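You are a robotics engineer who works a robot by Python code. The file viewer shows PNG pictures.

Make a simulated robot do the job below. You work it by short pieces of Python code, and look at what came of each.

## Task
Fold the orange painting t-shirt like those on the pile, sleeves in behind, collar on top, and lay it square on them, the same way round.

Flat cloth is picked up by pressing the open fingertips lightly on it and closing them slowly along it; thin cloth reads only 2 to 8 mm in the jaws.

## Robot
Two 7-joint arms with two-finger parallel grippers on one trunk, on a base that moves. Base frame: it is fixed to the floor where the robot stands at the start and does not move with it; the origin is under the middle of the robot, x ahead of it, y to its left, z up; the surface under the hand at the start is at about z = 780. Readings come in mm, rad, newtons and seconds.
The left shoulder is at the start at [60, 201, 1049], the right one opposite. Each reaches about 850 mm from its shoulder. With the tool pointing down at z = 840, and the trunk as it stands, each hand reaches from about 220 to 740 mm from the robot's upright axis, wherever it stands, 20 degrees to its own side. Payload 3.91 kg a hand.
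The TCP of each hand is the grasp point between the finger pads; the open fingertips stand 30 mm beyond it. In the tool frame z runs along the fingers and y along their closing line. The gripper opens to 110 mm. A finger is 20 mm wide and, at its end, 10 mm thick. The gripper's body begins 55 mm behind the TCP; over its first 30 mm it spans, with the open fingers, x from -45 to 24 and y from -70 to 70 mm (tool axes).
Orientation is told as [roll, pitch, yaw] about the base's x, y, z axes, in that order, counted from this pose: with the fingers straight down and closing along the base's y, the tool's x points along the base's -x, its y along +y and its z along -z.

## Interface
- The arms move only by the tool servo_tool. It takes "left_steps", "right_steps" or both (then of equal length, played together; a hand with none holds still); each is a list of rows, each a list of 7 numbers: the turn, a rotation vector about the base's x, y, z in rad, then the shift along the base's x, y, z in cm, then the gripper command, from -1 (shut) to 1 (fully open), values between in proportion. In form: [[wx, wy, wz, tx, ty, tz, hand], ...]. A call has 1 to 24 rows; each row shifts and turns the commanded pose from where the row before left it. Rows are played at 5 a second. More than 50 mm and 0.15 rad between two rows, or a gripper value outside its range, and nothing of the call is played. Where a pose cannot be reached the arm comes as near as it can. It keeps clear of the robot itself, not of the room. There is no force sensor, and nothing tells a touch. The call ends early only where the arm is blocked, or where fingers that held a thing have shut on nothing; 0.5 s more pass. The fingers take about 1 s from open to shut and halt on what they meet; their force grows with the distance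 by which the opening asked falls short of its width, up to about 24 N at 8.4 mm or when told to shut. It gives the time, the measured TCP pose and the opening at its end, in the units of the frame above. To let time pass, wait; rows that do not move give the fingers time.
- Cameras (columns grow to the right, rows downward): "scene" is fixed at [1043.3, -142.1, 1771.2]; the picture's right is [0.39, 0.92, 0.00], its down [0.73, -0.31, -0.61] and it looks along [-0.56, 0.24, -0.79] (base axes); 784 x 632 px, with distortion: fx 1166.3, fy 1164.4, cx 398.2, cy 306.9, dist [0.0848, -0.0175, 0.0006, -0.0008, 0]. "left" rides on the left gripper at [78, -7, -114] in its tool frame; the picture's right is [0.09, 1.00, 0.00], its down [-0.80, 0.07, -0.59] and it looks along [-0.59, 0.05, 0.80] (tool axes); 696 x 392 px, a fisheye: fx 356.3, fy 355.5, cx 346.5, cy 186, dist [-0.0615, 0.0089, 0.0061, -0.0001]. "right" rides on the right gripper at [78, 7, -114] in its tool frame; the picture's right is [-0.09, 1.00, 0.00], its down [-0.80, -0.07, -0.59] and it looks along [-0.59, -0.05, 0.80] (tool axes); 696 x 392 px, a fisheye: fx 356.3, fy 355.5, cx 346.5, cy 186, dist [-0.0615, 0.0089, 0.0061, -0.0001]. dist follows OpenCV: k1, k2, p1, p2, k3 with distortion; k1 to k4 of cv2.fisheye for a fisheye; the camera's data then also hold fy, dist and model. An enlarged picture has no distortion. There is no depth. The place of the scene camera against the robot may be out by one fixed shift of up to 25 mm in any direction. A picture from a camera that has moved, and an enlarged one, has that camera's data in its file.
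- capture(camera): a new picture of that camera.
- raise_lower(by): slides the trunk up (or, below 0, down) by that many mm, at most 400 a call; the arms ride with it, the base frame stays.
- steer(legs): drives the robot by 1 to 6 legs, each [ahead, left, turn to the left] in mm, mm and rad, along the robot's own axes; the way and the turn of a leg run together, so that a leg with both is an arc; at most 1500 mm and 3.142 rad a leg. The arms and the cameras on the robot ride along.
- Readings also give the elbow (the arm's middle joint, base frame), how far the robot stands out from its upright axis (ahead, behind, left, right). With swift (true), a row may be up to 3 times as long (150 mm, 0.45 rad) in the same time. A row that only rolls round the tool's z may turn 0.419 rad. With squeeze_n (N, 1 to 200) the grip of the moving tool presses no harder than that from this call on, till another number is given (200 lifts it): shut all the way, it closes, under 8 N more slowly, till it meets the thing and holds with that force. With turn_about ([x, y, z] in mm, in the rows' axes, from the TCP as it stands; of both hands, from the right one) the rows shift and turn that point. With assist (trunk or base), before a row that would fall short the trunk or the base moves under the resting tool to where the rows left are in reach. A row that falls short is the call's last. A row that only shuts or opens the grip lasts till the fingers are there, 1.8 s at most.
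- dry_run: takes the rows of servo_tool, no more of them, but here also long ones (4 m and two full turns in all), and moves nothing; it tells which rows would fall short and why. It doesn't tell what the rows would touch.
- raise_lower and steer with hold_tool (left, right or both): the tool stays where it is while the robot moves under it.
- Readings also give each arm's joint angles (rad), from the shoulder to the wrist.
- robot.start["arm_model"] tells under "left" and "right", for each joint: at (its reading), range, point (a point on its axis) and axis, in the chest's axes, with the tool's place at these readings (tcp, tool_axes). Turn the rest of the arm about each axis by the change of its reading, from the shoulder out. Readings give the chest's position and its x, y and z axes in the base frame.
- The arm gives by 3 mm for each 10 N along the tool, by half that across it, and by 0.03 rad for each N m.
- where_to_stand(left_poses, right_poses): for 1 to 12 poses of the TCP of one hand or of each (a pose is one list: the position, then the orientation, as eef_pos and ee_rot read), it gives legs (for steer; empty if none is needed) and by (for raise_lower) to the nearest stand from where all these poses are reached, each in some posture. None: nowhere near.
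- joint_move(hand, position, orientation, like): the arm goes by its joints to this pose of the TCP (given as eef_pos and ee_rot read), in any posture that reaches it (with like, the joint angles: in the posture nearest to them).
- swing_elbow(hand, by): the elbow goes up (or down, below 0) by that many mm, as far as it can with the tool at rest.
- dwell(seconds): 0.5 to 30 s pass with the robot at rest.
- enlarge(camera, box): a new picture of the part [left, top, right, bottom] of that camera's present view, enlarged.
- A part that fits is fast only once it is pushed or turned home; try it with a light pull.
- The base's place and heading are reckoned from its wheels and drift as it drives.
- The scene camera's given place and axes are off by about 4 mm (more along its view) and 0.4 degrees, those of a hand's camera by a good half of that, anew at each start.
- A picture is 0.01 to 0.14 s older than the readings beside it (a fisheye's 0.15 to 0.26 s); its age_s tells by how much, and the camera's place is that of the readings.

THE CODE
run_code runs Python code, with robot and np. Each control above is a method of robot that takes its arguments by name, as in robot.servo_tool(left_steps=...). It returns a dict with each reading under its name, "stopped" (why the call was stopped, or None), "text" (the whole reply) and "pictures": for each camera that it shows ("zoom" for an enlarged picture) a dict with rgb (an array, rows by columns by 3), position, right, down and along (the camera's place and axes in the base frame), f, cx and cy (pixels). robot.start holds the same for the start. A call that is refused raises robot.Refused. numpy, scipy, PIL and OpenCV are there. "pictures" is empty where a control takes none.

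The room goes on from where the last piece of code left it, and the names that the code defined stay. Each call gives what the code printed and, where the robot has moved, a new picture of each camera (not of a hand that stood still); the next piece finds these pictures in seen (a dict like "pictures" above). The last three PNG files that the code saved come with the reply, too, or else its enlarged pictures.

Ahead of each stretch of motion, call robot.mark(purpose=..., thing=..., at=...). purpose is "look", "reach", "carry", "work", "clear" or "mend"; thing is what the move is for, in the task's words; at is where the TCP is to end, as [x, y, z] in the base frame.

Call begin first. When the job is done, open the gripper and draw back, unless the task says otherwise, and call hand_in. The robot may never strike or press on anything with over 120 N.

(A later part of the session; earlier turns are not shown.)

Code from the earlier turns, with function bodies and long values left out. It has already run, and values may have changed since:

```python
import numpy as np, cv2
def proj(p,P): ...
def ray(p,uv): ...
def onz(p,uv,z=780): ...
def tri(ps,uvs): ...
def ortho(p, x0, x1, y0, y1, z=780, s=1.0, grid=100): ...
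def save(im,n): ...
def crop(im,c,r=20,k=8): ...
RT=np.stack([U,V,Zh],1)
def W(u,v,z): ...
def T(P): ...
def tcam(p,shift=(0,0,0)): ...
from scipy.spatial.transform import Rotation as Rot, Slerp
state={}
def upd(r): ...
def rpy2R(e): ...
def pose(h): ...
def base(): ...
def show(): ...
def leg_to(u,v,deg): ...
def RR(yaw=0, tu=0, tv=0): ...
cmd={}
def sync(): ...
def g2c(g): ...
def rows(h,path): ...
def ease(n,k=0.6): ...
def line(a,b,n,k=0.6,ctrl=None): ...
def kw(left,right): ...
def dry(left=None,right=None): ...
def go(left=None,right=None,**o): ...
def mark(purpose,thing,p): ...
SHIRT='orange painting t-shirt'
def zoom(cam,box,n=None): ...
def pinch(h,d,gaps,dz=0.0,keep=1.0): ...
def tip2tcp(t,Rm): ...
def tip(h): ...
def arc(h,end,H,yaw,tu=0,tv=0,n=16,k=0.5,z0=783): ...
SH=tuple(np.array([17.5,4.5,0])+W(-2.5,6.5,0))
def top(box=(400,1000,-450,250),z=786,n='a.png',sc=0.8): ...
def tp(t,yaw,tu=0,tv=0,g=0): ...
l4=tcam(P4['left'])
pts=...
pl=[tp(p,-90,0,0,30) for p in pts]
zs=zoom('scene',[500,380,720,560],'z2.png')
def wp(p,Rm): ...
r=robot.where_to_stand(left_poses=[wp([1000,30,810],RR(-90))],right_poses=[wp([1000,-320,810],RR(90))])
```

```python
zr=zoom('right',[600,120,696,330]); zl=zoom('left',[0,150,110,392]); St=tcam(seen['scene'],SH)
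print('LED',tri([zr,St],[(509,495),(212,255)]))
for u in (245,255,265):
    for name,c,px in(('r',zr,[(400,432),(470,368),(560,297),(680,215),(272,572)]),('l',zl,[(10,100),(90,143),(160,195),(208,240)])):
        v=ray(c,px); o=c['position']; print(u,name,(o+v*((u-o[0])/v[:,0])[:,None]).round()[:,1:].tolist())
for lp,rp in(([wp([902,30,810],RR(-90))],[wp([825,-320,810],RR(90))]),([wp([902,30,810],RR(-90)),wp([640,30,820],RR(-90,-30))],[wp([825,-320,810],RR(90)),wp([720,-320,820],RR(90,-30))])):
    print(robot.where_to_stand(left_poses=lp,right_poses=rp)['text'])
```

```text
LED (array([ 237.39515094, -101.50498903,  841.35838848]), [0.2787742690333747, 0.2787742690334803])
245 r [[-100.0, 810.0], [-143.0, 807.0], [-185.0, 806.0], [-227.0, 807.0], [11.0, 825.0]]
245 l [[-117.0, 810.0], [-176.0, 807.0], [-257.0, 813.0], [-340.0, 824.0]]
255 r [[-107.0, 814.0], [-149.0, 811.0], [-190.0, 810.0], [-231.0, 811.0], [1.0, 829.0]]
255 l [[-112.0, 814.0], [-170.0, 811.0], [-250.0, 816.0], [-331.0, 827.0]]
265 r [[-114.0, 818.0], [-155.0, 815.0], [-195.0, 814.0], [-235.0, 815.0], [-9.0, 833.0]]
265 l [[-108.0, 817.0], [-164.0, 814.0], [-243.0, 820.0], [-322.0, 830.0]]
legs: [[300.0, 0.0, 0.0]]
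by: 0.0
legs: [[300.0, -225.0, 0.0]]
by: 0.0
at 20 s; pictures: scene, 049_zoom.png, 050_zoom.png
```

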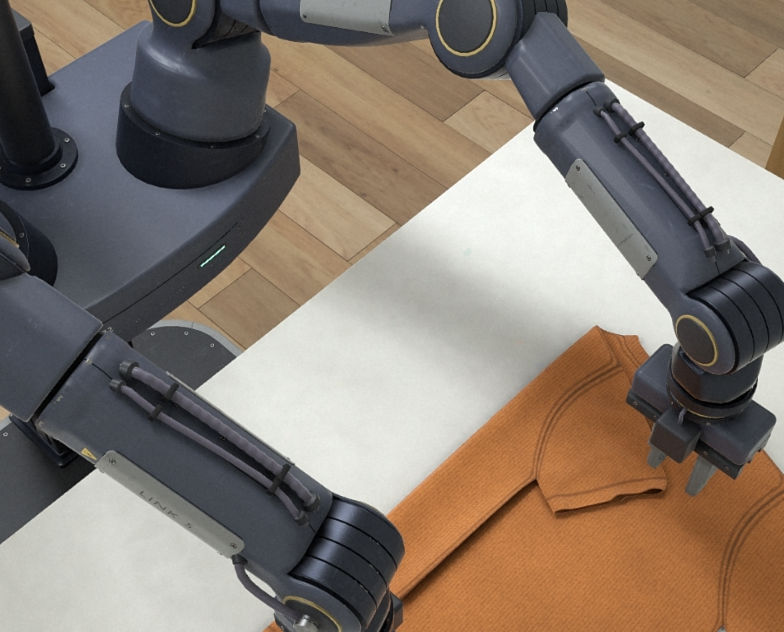

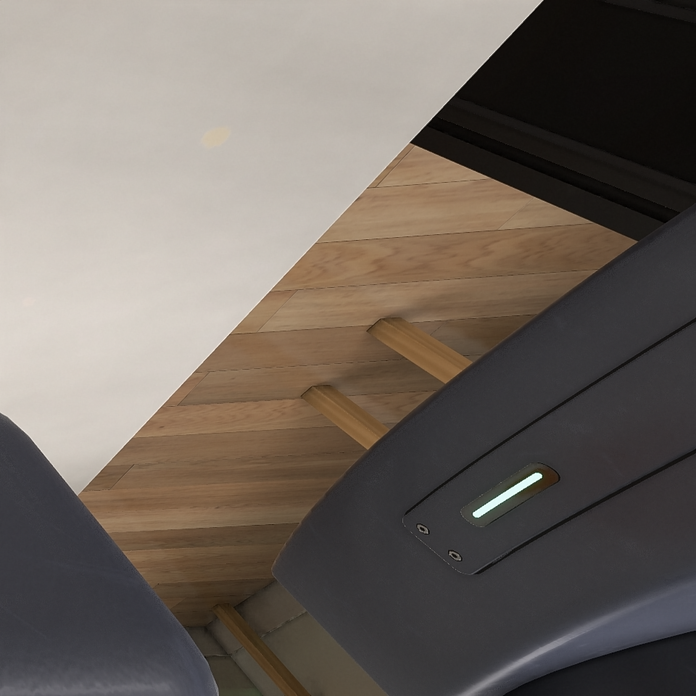

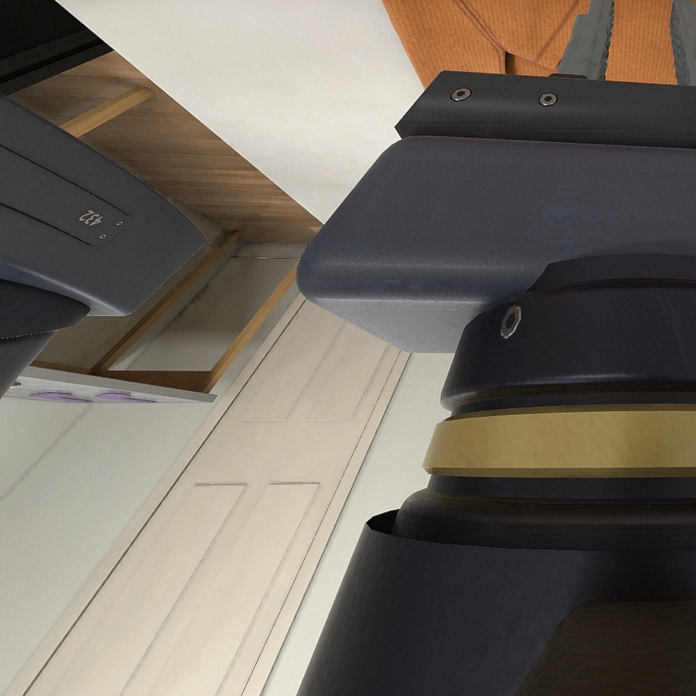

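```python
mark('reach',SHIRT,[920,112,945])
r=upd(robot.raise_lower(by=80)); 
lg=leg_to(243,-70,0); print(lg)
r=upd(robot.steer(legs=[lg])); print(r['stopped']); show(); sync()
```

```text
[183.79053648461036, 90.50123288503463, -0.0013196012932985557]
None
left [919.6 108.2 945. ] rpy [  0.   -0.1 -90.4] gap 30.5 elbow [ 621.  175. 1230.]
right [ 845.2 -234.6  944.5] rpy [ 0.2 -0.4 89.6] gap 29.5 elbow [ 583. -315. 1307.]
base (array([239.77351867, -68.93467736]), np.float64(-0.21087131281939955)) chest z 1128.0 stopped None t 23.2
at 23 s; pictures: scene, right, left
```

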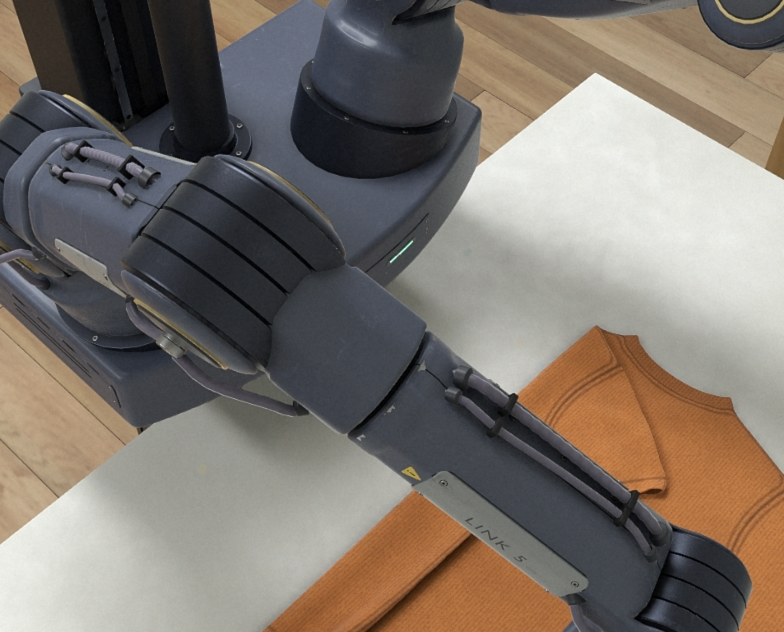

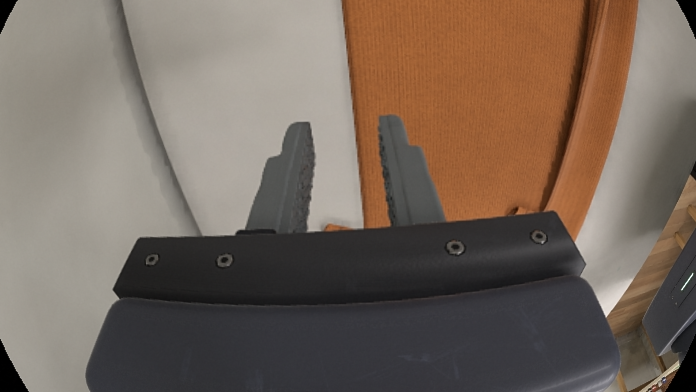

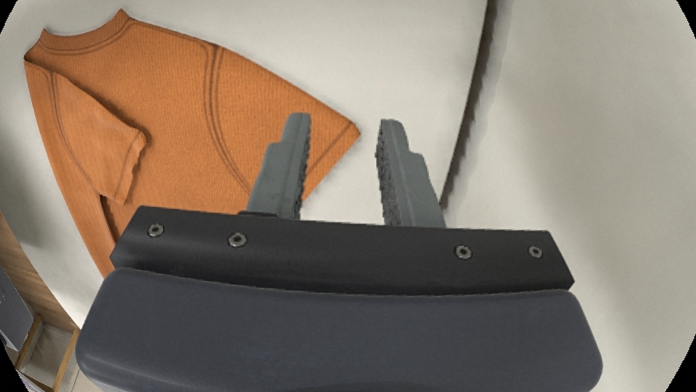

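```python
P5=dict(seen); r5=tcam(P5['right']); l5=tcam(P5['left'])
a=ortho(r5,500,1000,-400,-100,z=784,s=0.6,grid=50); b=ortho(l5,500,1000,-100,200,z=784,s=0.6,grid=50)
save(np.hstack([b,a]),'a.png')
print(onz(l5,[(360,133),(122,9),(43,27),(25,58)],784).round(1), onz(r5,[(342,0),(361,225),(637,0),(590,240)],784).round(1))
```

```text
[[937.1  41.2 784. ]
 [719.2 158.7 784. ]
 [603.8 159.7 784. ]
 [559.9 130.2 784. ]] [[ 842.6 -282.3  784. ]
 [ 845.5  -55.1  784. ]
 [ 552.8 -306.1  784. ]
 [ 521.9   21.2  784. ]]
at 23 s; pictures: a.png
```

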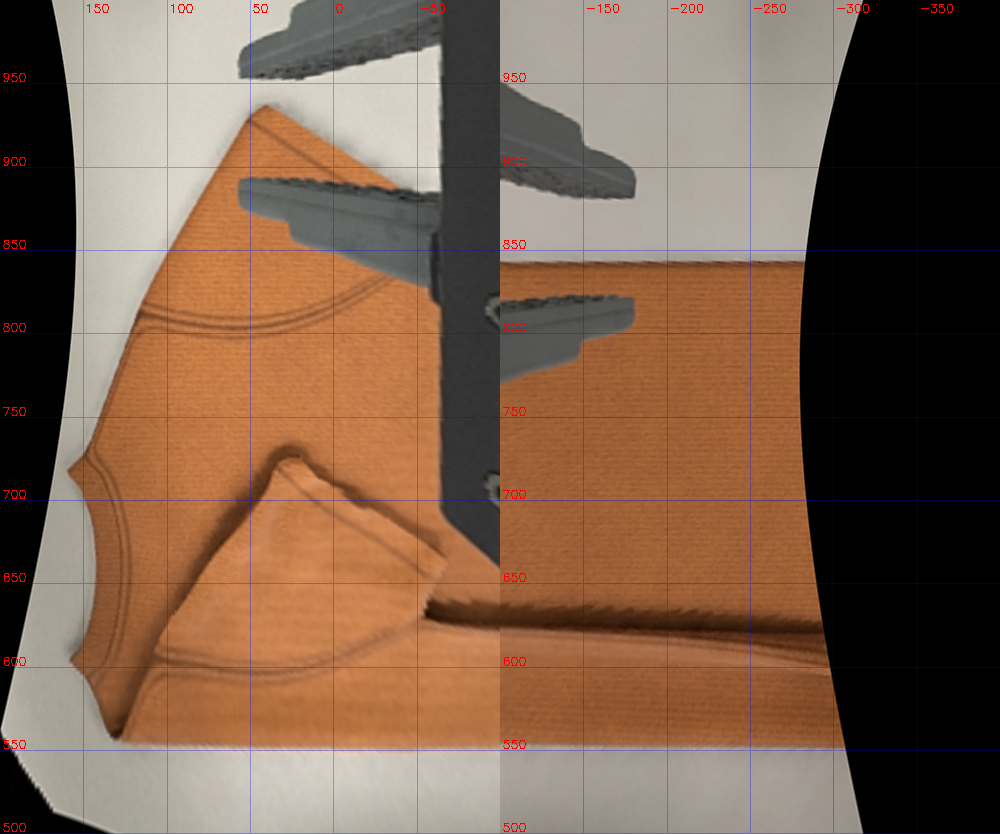

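```python
pl=line(cmd['left'],([902,28,810.3],RR(-90),31),10,k=1,ctrl=[902,28,900])
pr=line(cmd['right'],([822.5,-319,810.8],RR(90),30),10,k=1,ctrl=[822.5,-319,900])
print(robot.dry_run(**kw(pl,pr))['text'])
mark('reach',SHIRT,pl[-1][0])
r=go(pl,pr)
```

```text
every row is in reach
left err [-0.9 -0.7  2. ] ang [-0.1  0.1  0.1] at [901.1  27.3 812.3] gap 30.5
right err [-0.7 -0.6  2.8] ang [ 0.1 -0.1 -0. ] at [ 821.8 -319.6  813.6] gap 29.2
at 26 s; pictures: scene, right, left
```

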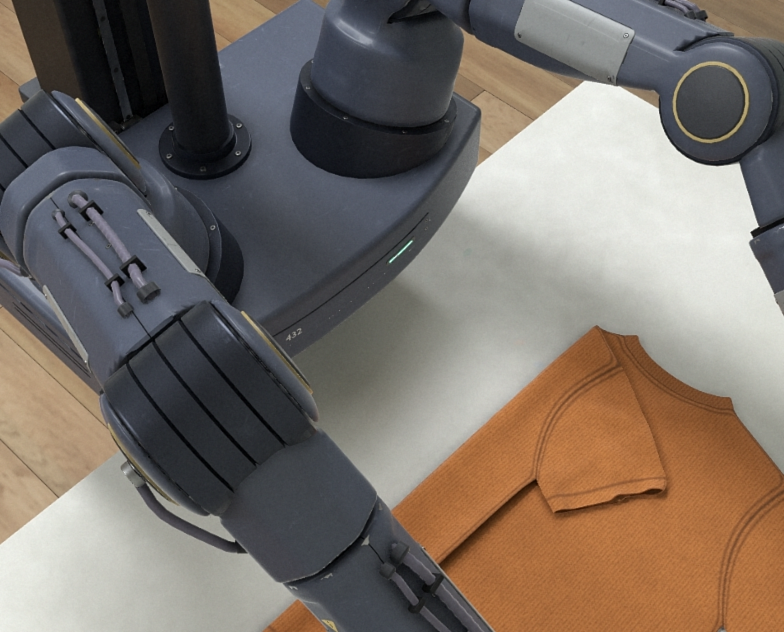

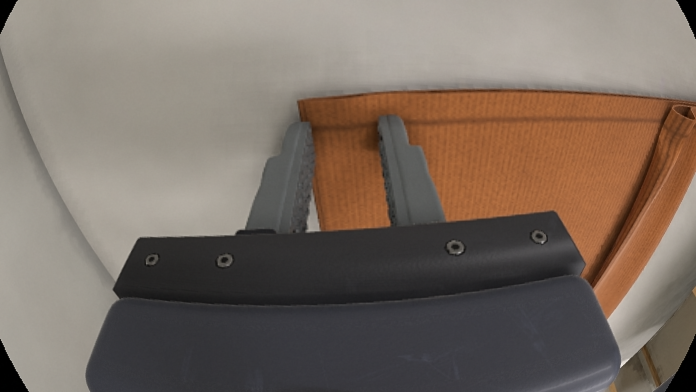

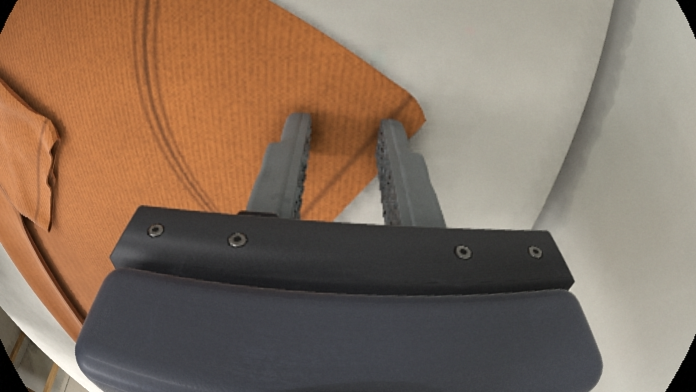

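```python
mark('reach',SHIRT,[890,28,810])
r=go(pinch('left',[-1,0,0],[27.5,24,20.5,17,13.5,0,0,0],dz=0.0),pinch('right',[-1,0,0],[26.6,23.3,20,16.7,13.4,0,0,0],dz=0.0))
zr=zoom('right',[270,50,430,210],'z1.png'); zl=zoom('left',[250,40,430,220],'z2.png')
```

```text
left err [-0.1 -0.5  2.1] ang [-0.1 -0.5 -0.1] at [889.4  27.5 812.4] gap 2.0
right err [ 1.2 -1.1  2.8] ang [ 0.2 -0.3 -0.1] at [ 811.7 -320.1  813.6] gap 5.0
at 27 s; pictures: scene, right, left, z1.png, z2.png
```

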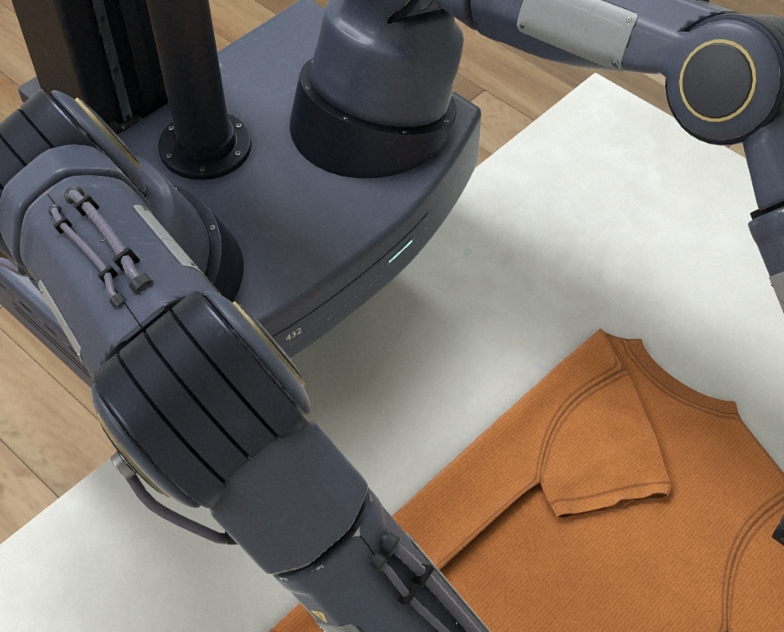

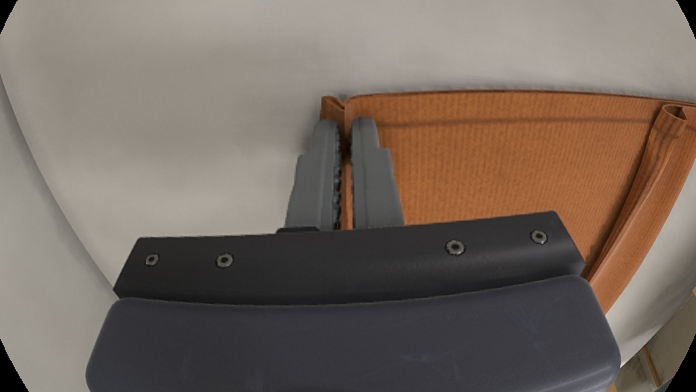

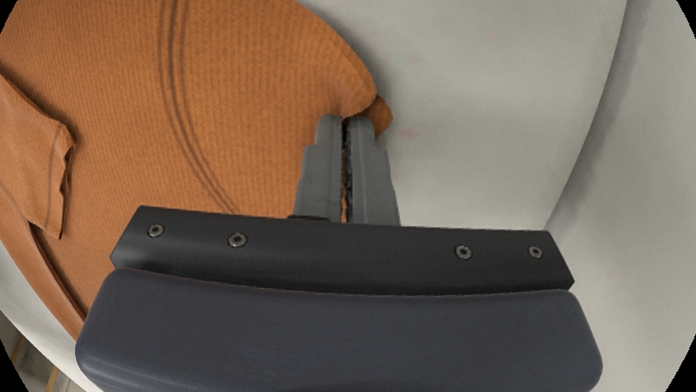

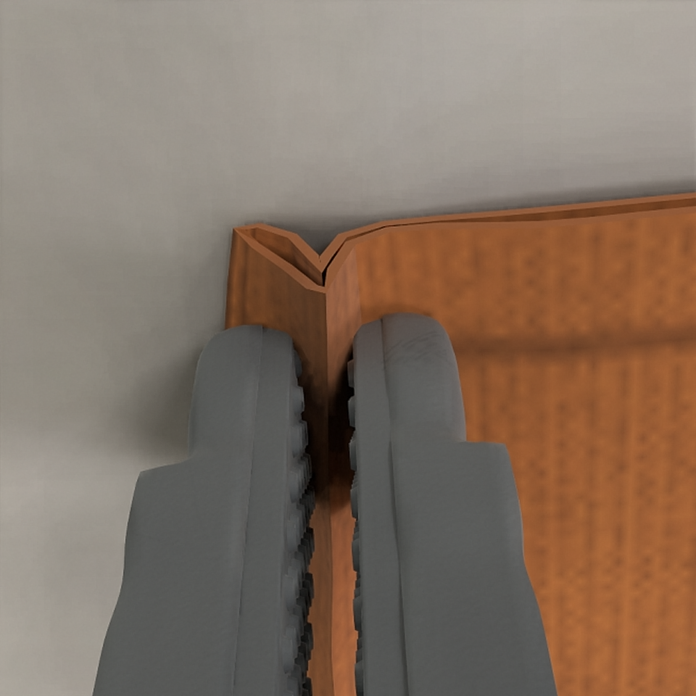

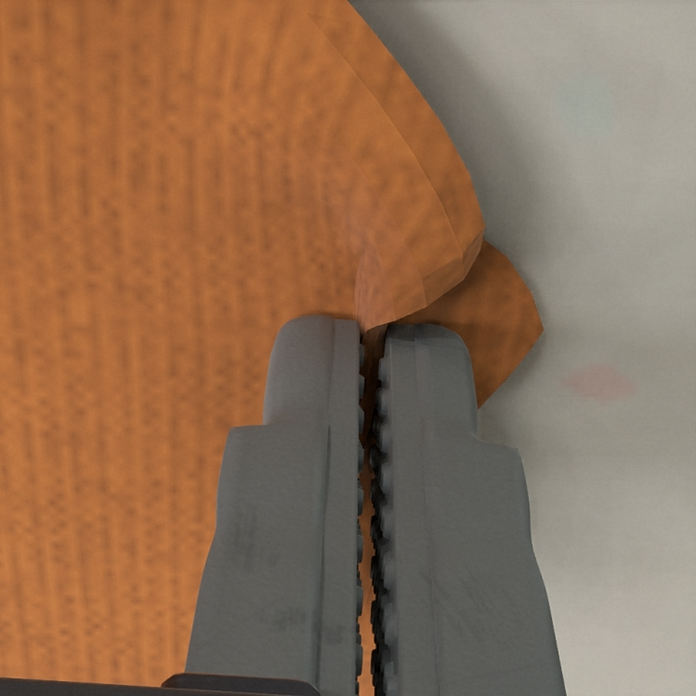

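```python
pl=arc('left',[654,28,801],104,-90,tu=-36); pr=arc('right',[716,-319,794],42,90,tu=-38)
t=robot.dry_run(**kw(pl,pr))['text']; print(t)
if t.startswith('every'):
    mark('work',SHIRT,pl[-1][0])
    r=go(pl,pr); show()
    P6=dict(seen); r6=tcam(r['pictures']['right']); l6=tcam(r['pictures']['left'])
    a=ortho(r6,500,900,-400,-100,z=786,s=0.6,grid=50); b=ortho(l6,500,900,-100,200,z=786,s=0.6,grid=50)
    save(np.hstack([b,a]),'b.png'); St=top()
```

```text
every row is in reach
left err [-0.9 -1.1  0.5] ang [ 0.1  0.3 -0.1] at [635.5  26.9 825.8] gap 2.0
right err [-1.1  0.  -0.2] ang [-0.2  0.2 -0. ] at [ 696.5 -319.   817.4] gap 4.8
left [635.5  26.9 825.8] rpy [ 35.7   0.1 -90.1] gap 2.0 elbow [ 466. -138. 1253.]
right [ 696.5 -319.   817.4] rpy [-37.8   0.2  90. ] gap 4.8 elbow [ 599. -239. 1281.]
base (array([239.5503692 , -68.94897111]), np.float64(-0.21087131281939955)) chest z 1128.8 stopped None t 32.3
Traceback (most recent call last):
  File "code28", line 7, in <module>
    P6=dict(seen); r6=tcam(r['pictures']['right']); l6=tcam(r['pictures']['left'])
                           ~~~~~~~~~~~~~^^^^^^^^^
KeyError: 'right'
at 32 s; pictures: scene, right, left
```

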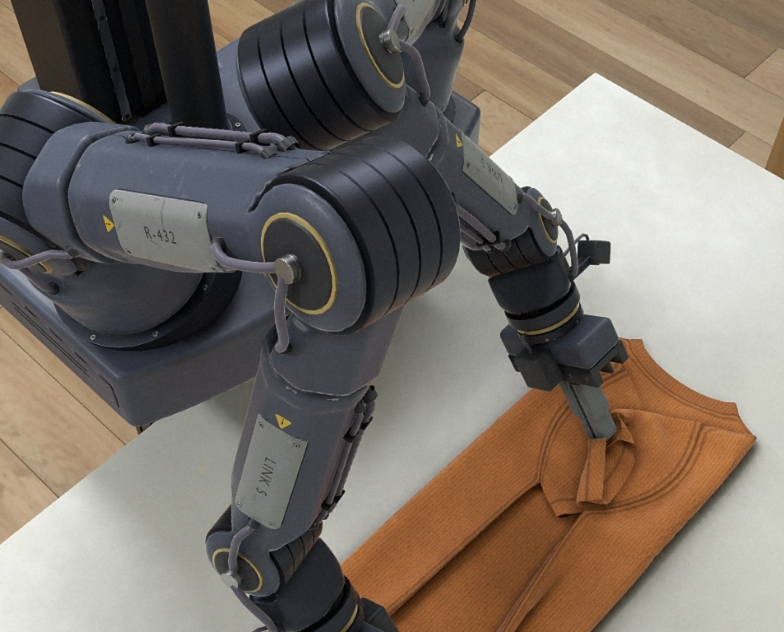

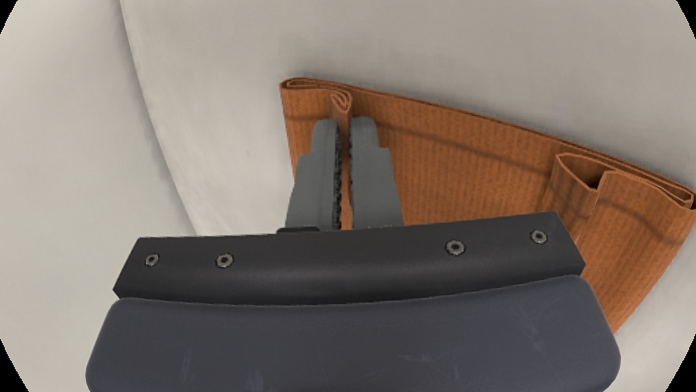

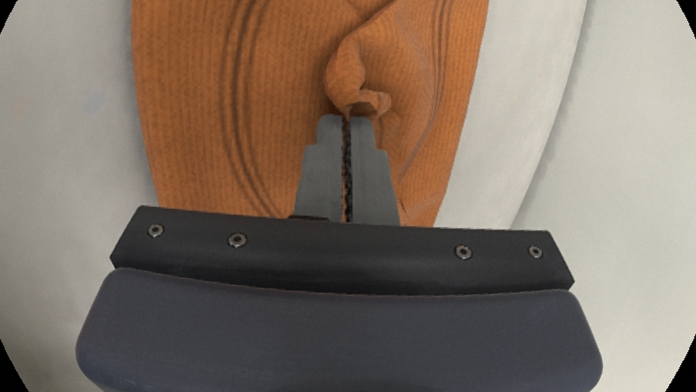

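```python
P6=dict(seen); r6=tcam(seen['right']); l6=tcam(seen['left'])
a=ortho(r6,500,900,-400,-100,z=786,s=0.6,grid=50); b=ortho(l6,500,900,-100,200,z=786,s=0.6,grid=50)
save(np.hstack([b,a]),'b.png'); St=top(z=787)
print(onz(r6,[(280,85),(293,165),(695,200)],786).round(1), onz(l6,[(488,0),(436,225),(132,10),(160,200)],787).round(1))
zs=zoom('scene',[520,370,740,560],'z2.png')
print(state['left_joint angles'],state['right_joint angles'])
```

```text
[[ 764.5 -334.5  786. ]
 [ 766.3 -281.4  786. ]
 [ 561.8 -337.6  786. ]] [[767.8  96.3 787. ]
 [773.8 -97.7 787. ]
 [568.4  92.5 787. ]
 [566.8  12.8 787. ]]
[-1.056, 1.497, -0.752, 2.281, -0.075, -0.698, -0.6] [-0.278, 1.175, -0.668, 2.147, -0.298, -0.794, -1.215]
at 32 s; pictures: b.png, a.png, z2.png
```

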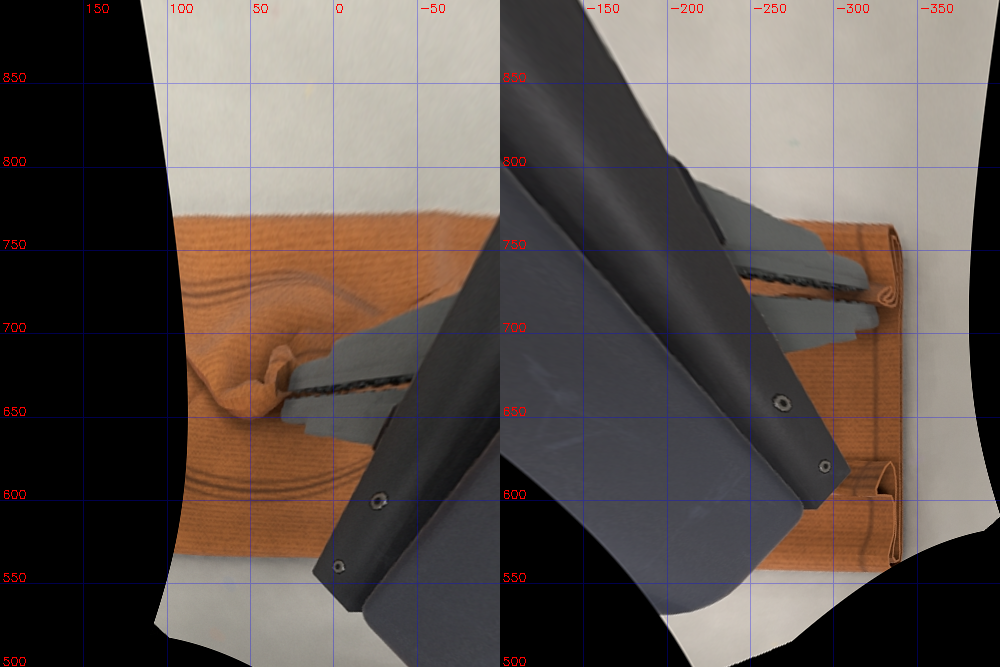

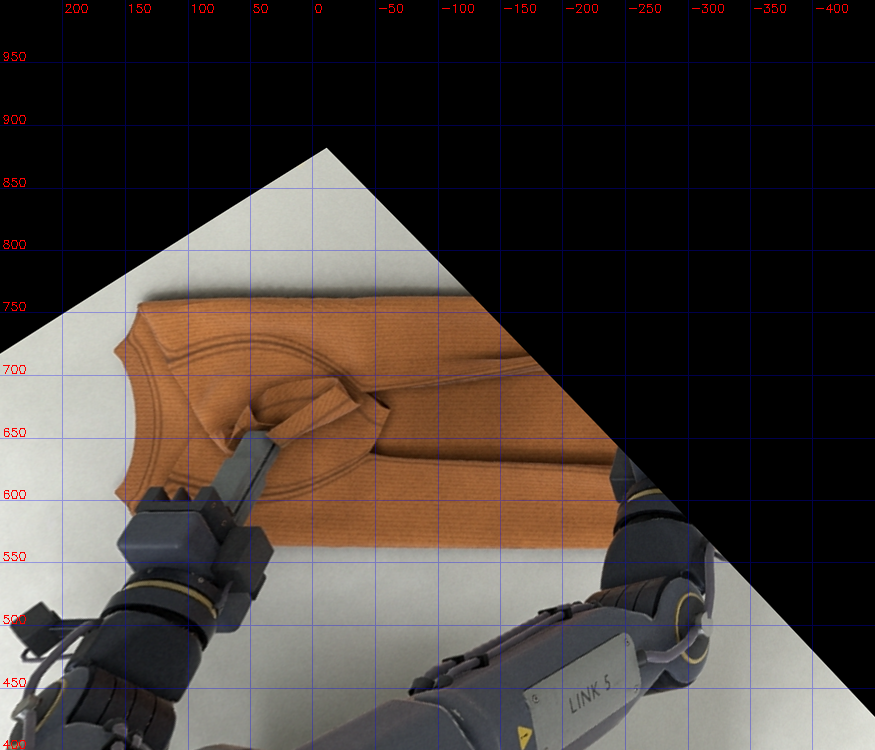

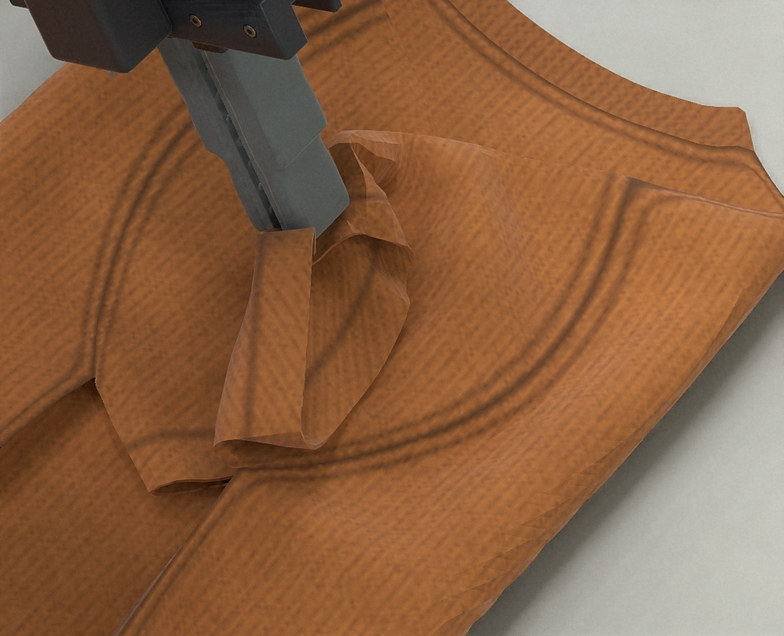

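```python
pl=[tp([651,28,801],-90,-33,0,10),tp([646,28,801],-90,-28,0,18),tp([639,28,800],-90,-22,0,22),tp([630,28,799],-90,-16,0,22),tp([619,28,798],-90,-10,0,22),tp([607,28,797],-90,-5,0,22),tp([596,28,797],-90,-2,0,22),tp([587,28,801],-90,0,0,24),tp([582,31,815],-90,0,0,28),tp([581,40,835],-90,0,0,32),tp([582,50,850],-90,0,0,32)]
pr=[tp([713,-319,794],90,-34,0,10),tp([708,-319,794],90,-28,0,18),tp([701,-319,793],90,-21,0,22),tp([692,-319,792],90,-14,0,22),tp([682,-319,790.5],90,-8,0,22),tp([672,-319,790],90,-4,0,22),tp([664,-319,791],90,-1,0,22),tp([659,-319,798],90,0,0,24),tp([659,-319,815],90,0,0,28),tp([663,-316,835],90,0,0,32),tp([668,-310,850],90,0,0,32)]
t=robot.dry_run(**kw(pl,pr))['text']; print(t)
if t.startswith('every'):
    mark('clear',SHIRT,pl[-1][0])
    r=go(pl,pr); show(); St=top(z=787); zs=zoom('scene',[520,370,740,560],'z2.png')
```

```text
every row is in reach
left err [-1.  -0.1  0.7] ang [ 0.   0.  -0.2] at [581.   49.9 880.7] gap 32.2
right err [-0.8  0.5  0.3] ang [ 0.  -0.1  0. ] at [ 667.2 -309.5  880.3] gap 31.8
left [581.   49.9 880.7] rpy [  0.    0.  -90.2] gap 32.2 elbow [ 521.  116. 1386.]
right [ 667.2 -309.5  880.3] rpy [-0.1  0.  90. ] gap 31.8 elbow [ 527. -366. 1361.]
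base (array([239.5503692 , -68.94897111]), np.float64(-0.21087131281939955)) chest z 1128.8 stopped None t 35.0
at 35 s; pictures: scene, right, left, a.png, z2.png
```

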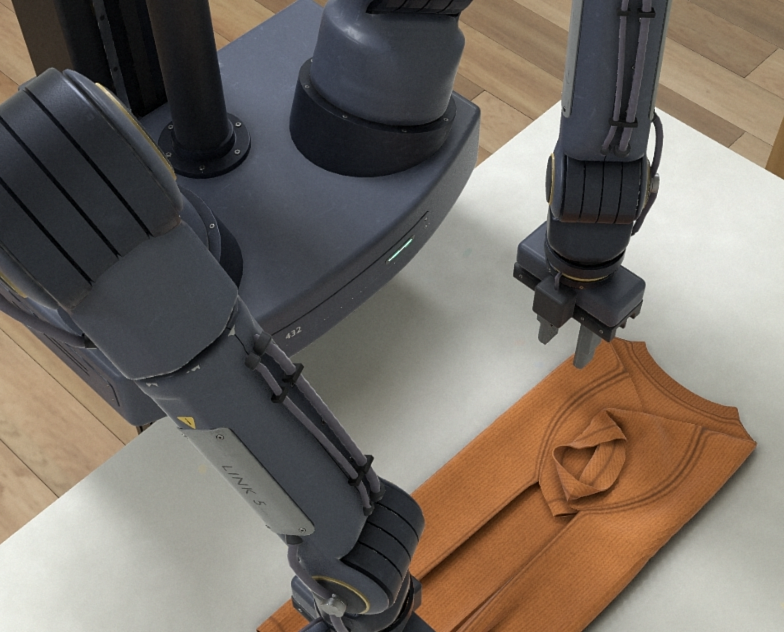

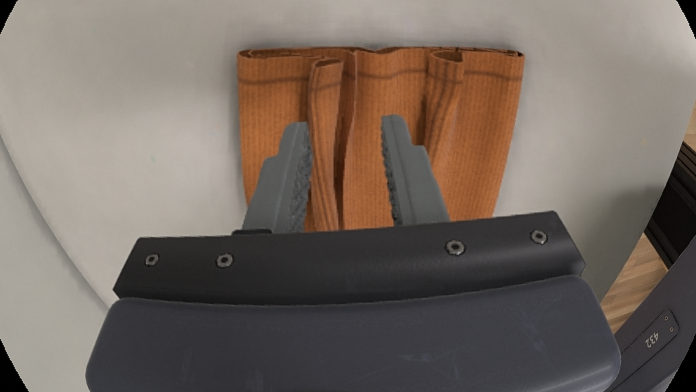

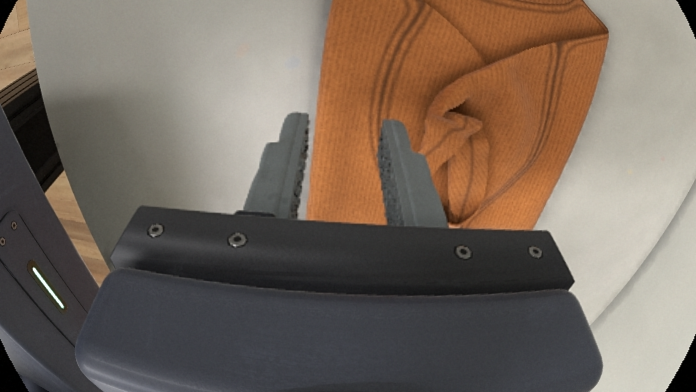

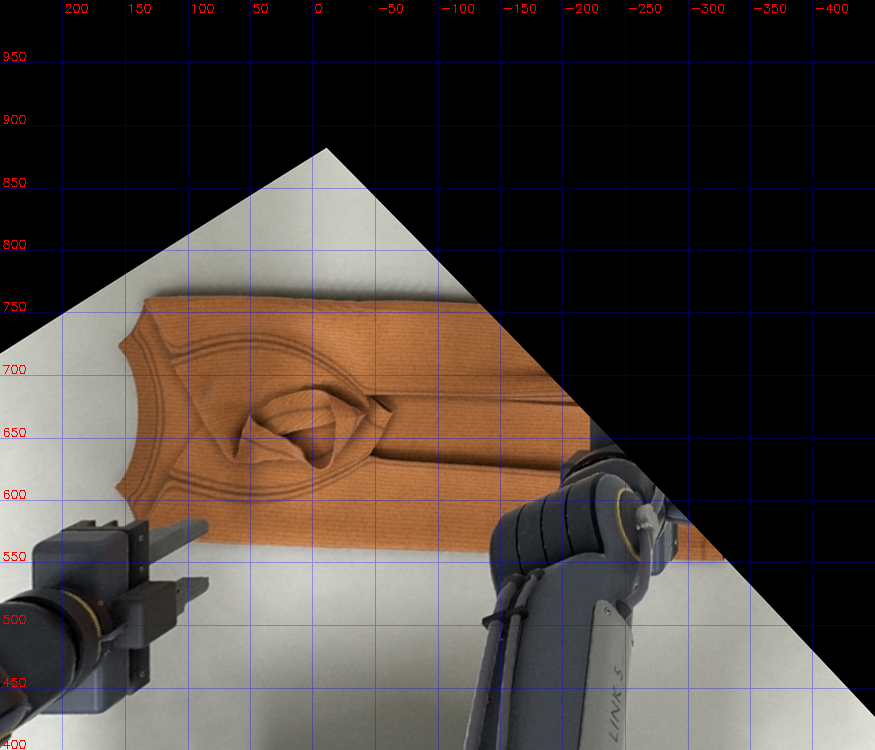

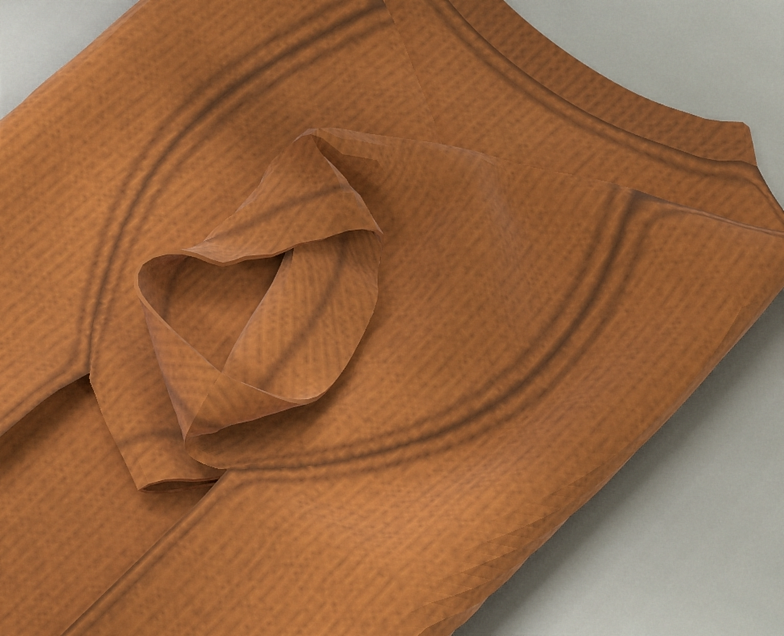

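```python
P7=dict(seen); r7=tcam(seen['right']); l7=tcam(seen['left'])
zl=zoom('left',[400,30,600,230],'z1.png'); zr=zoom('right',[220,20,540,240],'z3.png')
print(onz(r7,[(237,53),(524,55),(246,228),(497,217)],786).round(1))
```

```text
[[ 731.7 -340.8  786. ]
 [ 548.9 -329.4  786. ]
 [ 760.6 -196.9  786. ]
 [ 549.4 -189.5  786. ]]
at 35 s; pictures: z1.png, z3.png
```

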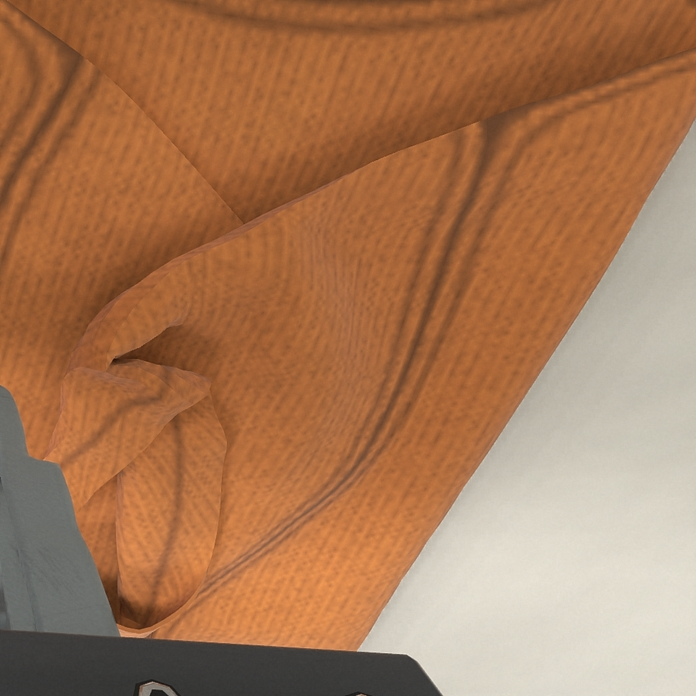

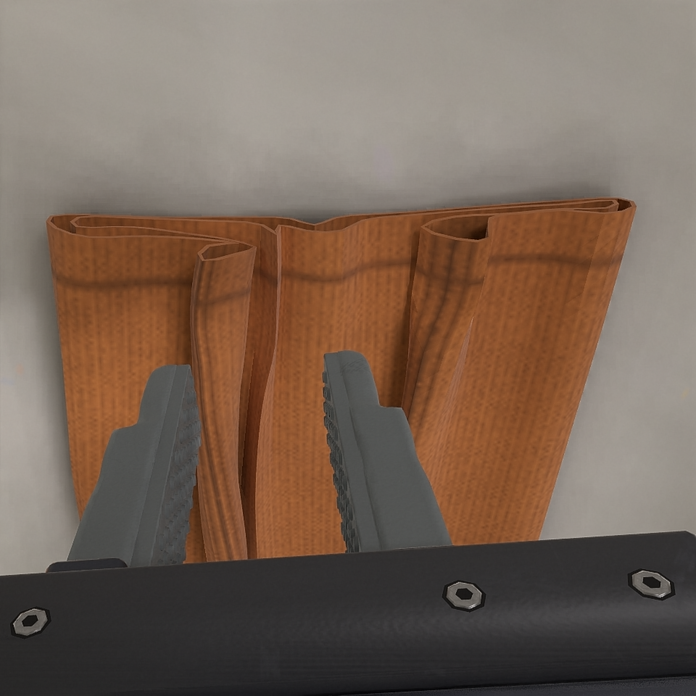

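```python
a=ortho(r7,500,820,-400,-100,z=786,s=0.5,grid=50); b=ortho(l7,500,820,-100,200,z=795,s=0.5,grid=50)
save(np.hstack([b,a]),'b.png')
for k,a,b in[('tip',(381,234),(211,380)),('armhole top',(628,190),(490,122)),('ply cross',(292,250),(124,470)),('fold',(316,131),(75,368))]:
    print(k,tri([zs,zl],[a,b]))
```

```text
tip (array([671.02063414,  42.01048382, 798.84197384]), [1.202361952782179, 1.202361952782273])
armhole top (array([713.4115741 , 106.06158147, 795.23636492]), [0.8645563676752326, 0.8645563676751964])
ply cross (array([655.45680593,  16.55793579, 803.40124487]), [3.0045956813223236, 3.0045956813222134])
fold (array([635.35304131,  48.70177681, 809.21886205]), [5.280953677748582, 5.280953677748591])
at 35 s; pictures: b.png
```

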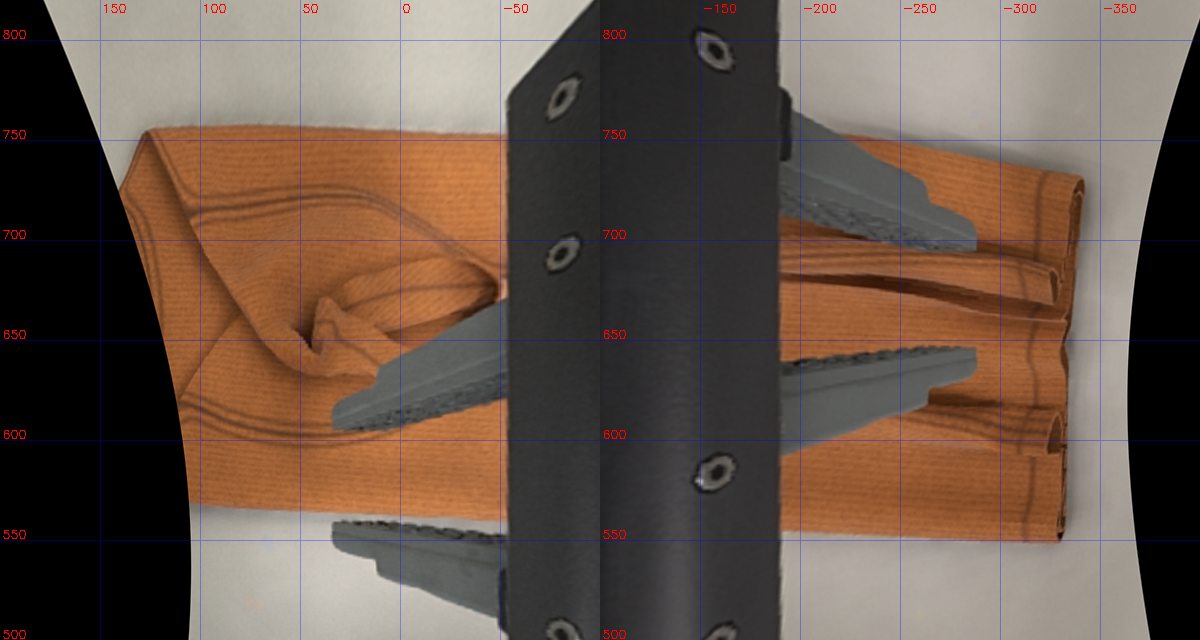

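```python
pl=line(cmd['left'],tp([712,13,815],0,0,0,36),12,k=0.25,ctrl=[700,25,890])
pl+=[tp(p,0,0,0,36) for p in [(711,13,802),(702,13,798),(688,13,798),(672,13,798),(656,13,798),(640,13,797.5),(625,13,797),(611,13,797),(600,15,801),(594,22,816),(592,34,836),(592,42,846)]]
pr=line(cmd['right'],tp([717,-323,790],90,0,0,0),7,k=0.8,ctrl=[717,-323,870])
pr+=[tp(p,90,0,0,0) for p in [(717,-323,785),(717,-323,784.5),(720,-323,784.5),(725,-322.5,784.5),(730,-322,784.5),(735,-321.5,784.5),(739,-321,784.5),(740,-321,784.5),(740,-321,792),(740,-321,806)]]
pr+=line(pr[-1],tp([735,-300,870],90,0,0,32),7,k=0.6,ctrl=[740,-321,880])
print(len(pl),len(pr))
t=robot.dry_run(**kw(pl,pr))['text']; print(t)
if t.startswith('every'):
    mark('mend',SHIRT,pl[-1][0])
    r=go(pl,pr); show(); St=top(z=787); zs=zoom('scene',[520,370,740,560],'z2.png'); zr=zoom('right',[280,0,600,220],'z3.png')
```

```text
24 24
every row is in reach
left err [-0.8 -0.3  1.1] ang [-0.1  0.2  0. ] at [591.2  41.7 877.1] gap 35.2
right err [-0.6  0.4  0.7] ang [0.1 0.  0.1] at [ 734.4 -299.6  900.7] gap 31.8
left [591.2  41.7 877.1] rpy [-0.1  0.2  0. ] gap 35.2 elbow [ 513.   65. 1385.]
right [ 734.4 -299.6  900.7] rpy [ 0.  -0.1 90.1] gap 31.8 elbow [ 542. -367. 1345.]
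base (array([239.5503692 , -68.94897111]), np.float64(-0.21087131281939955)) chest z 1128.8 stopped None t 40.2
at 40 s; pictures: scene, right, left, a.png, z2.png, z3.png
```

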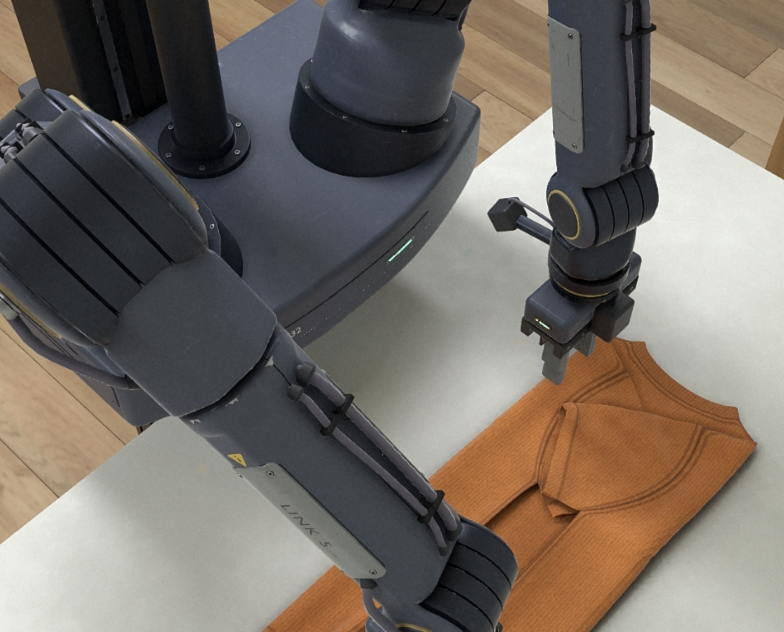

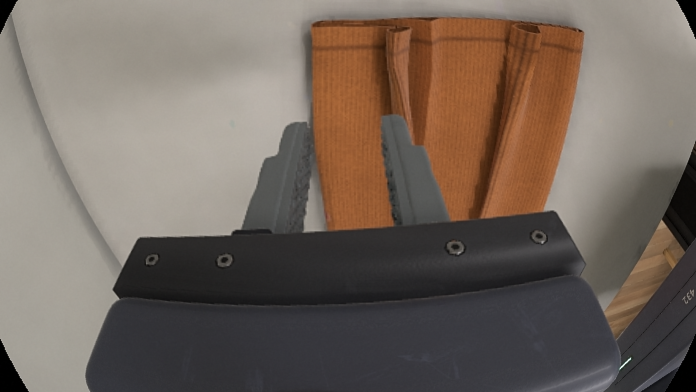

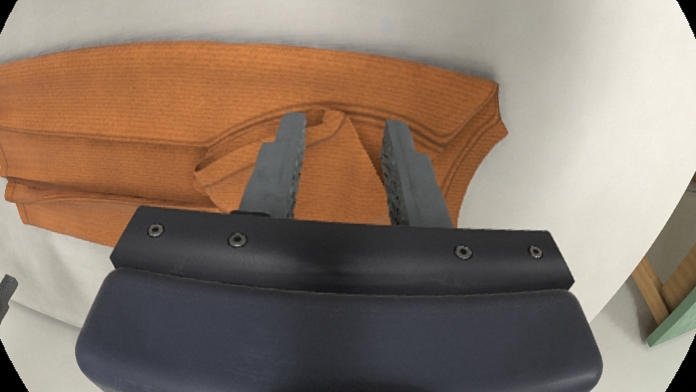

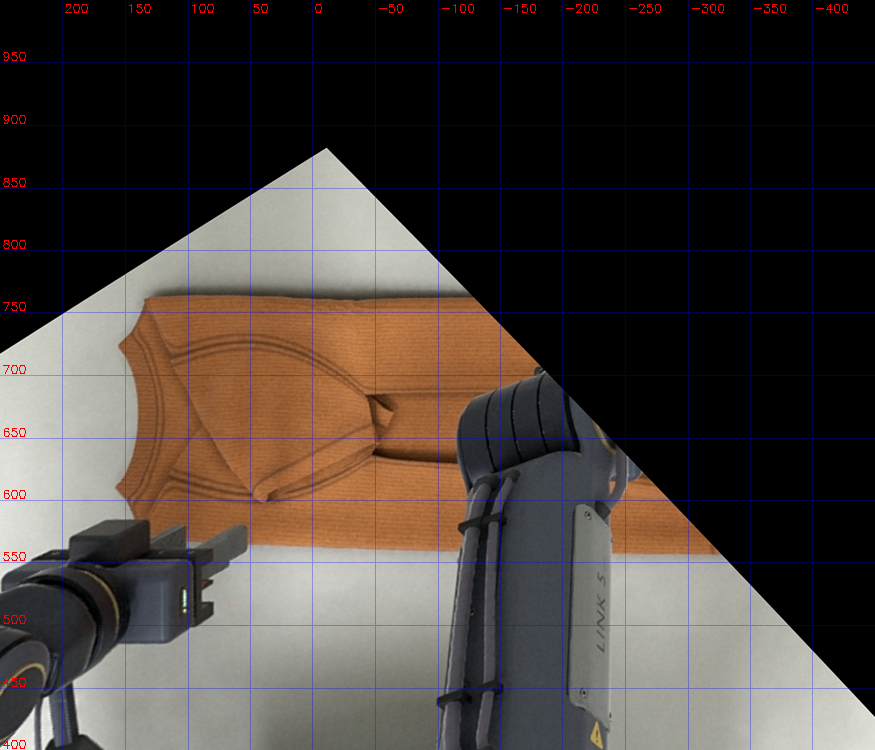

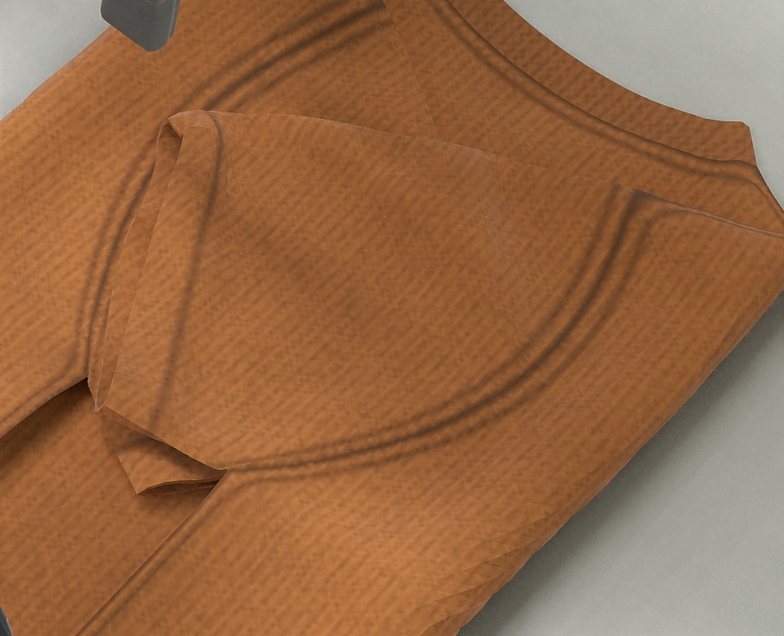

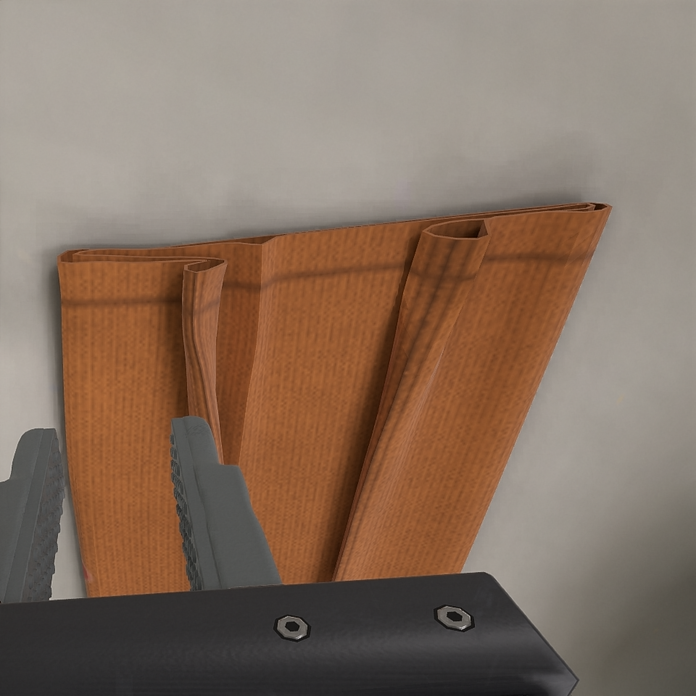

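```python
P8=dict(seen); r8=tcam(seen['right']); l8=tcam(seen['left'])
print('hem',onz(r8,[(312,25),(584,32),(326,225),(546,208)],786).round(1))
print('top',onz(l8,[(498,83),(508,132),(455,225),(250,43),(0,63)],786).round(1))
print('scene',onz(St,[(642,341),(738,407),(757,443),(600,625),(268,630)],786).round(1))
print(tri([l8,l7],[(508,132),(0,0)])[0]*0, onz(l7,[(608,34)],790))
a=ortho(r8,500,820,-400,-100,z=787,s=0.5,grid=50); b=ortho(l8,500,820,-100,200,z=787,s=0.5,grid=50)
save(np.hstack([b,a]),'b.png')
zs=zoom('scene',[600,320,784,480],'z2.png')
print(state['left_joint angles'],state['right_joint angles'])
```

```text
hem [[ 752.5 -337.9  786. ]
 [ 550.1 -337.1  786. ]
 [ 763.3 -166.8  786. ]
 [ 551.1 -164.2  786. ]]
top [[ 573.1  137.6  786. ]
 [ 607.3  156.   786. ]
 [ 695.4  138.9  786. ]
 [ 564.   -18.7  786. ]
 [ 555.3 -273.   786. ]]
scene [[ 608.1  157.6  786. ]
 [ 724.9  157.7  786. ]
 [ 761.3  135.4  786. ]
 [ 765.7 -116.9  786. ]
 [ 560.  -321.7  786. ]]
[0. 0. 0.] [[759.71029202 125.26042041 790.        ]]
[-0.611, 0.871, -0.45, 2.169, 0.028, 0.26, 0.269] [0.051, 0.805, -0.026, 1.681, -0.522, 0.7, -1.237]
at 40 s; pictures: b.png, z2.png
```

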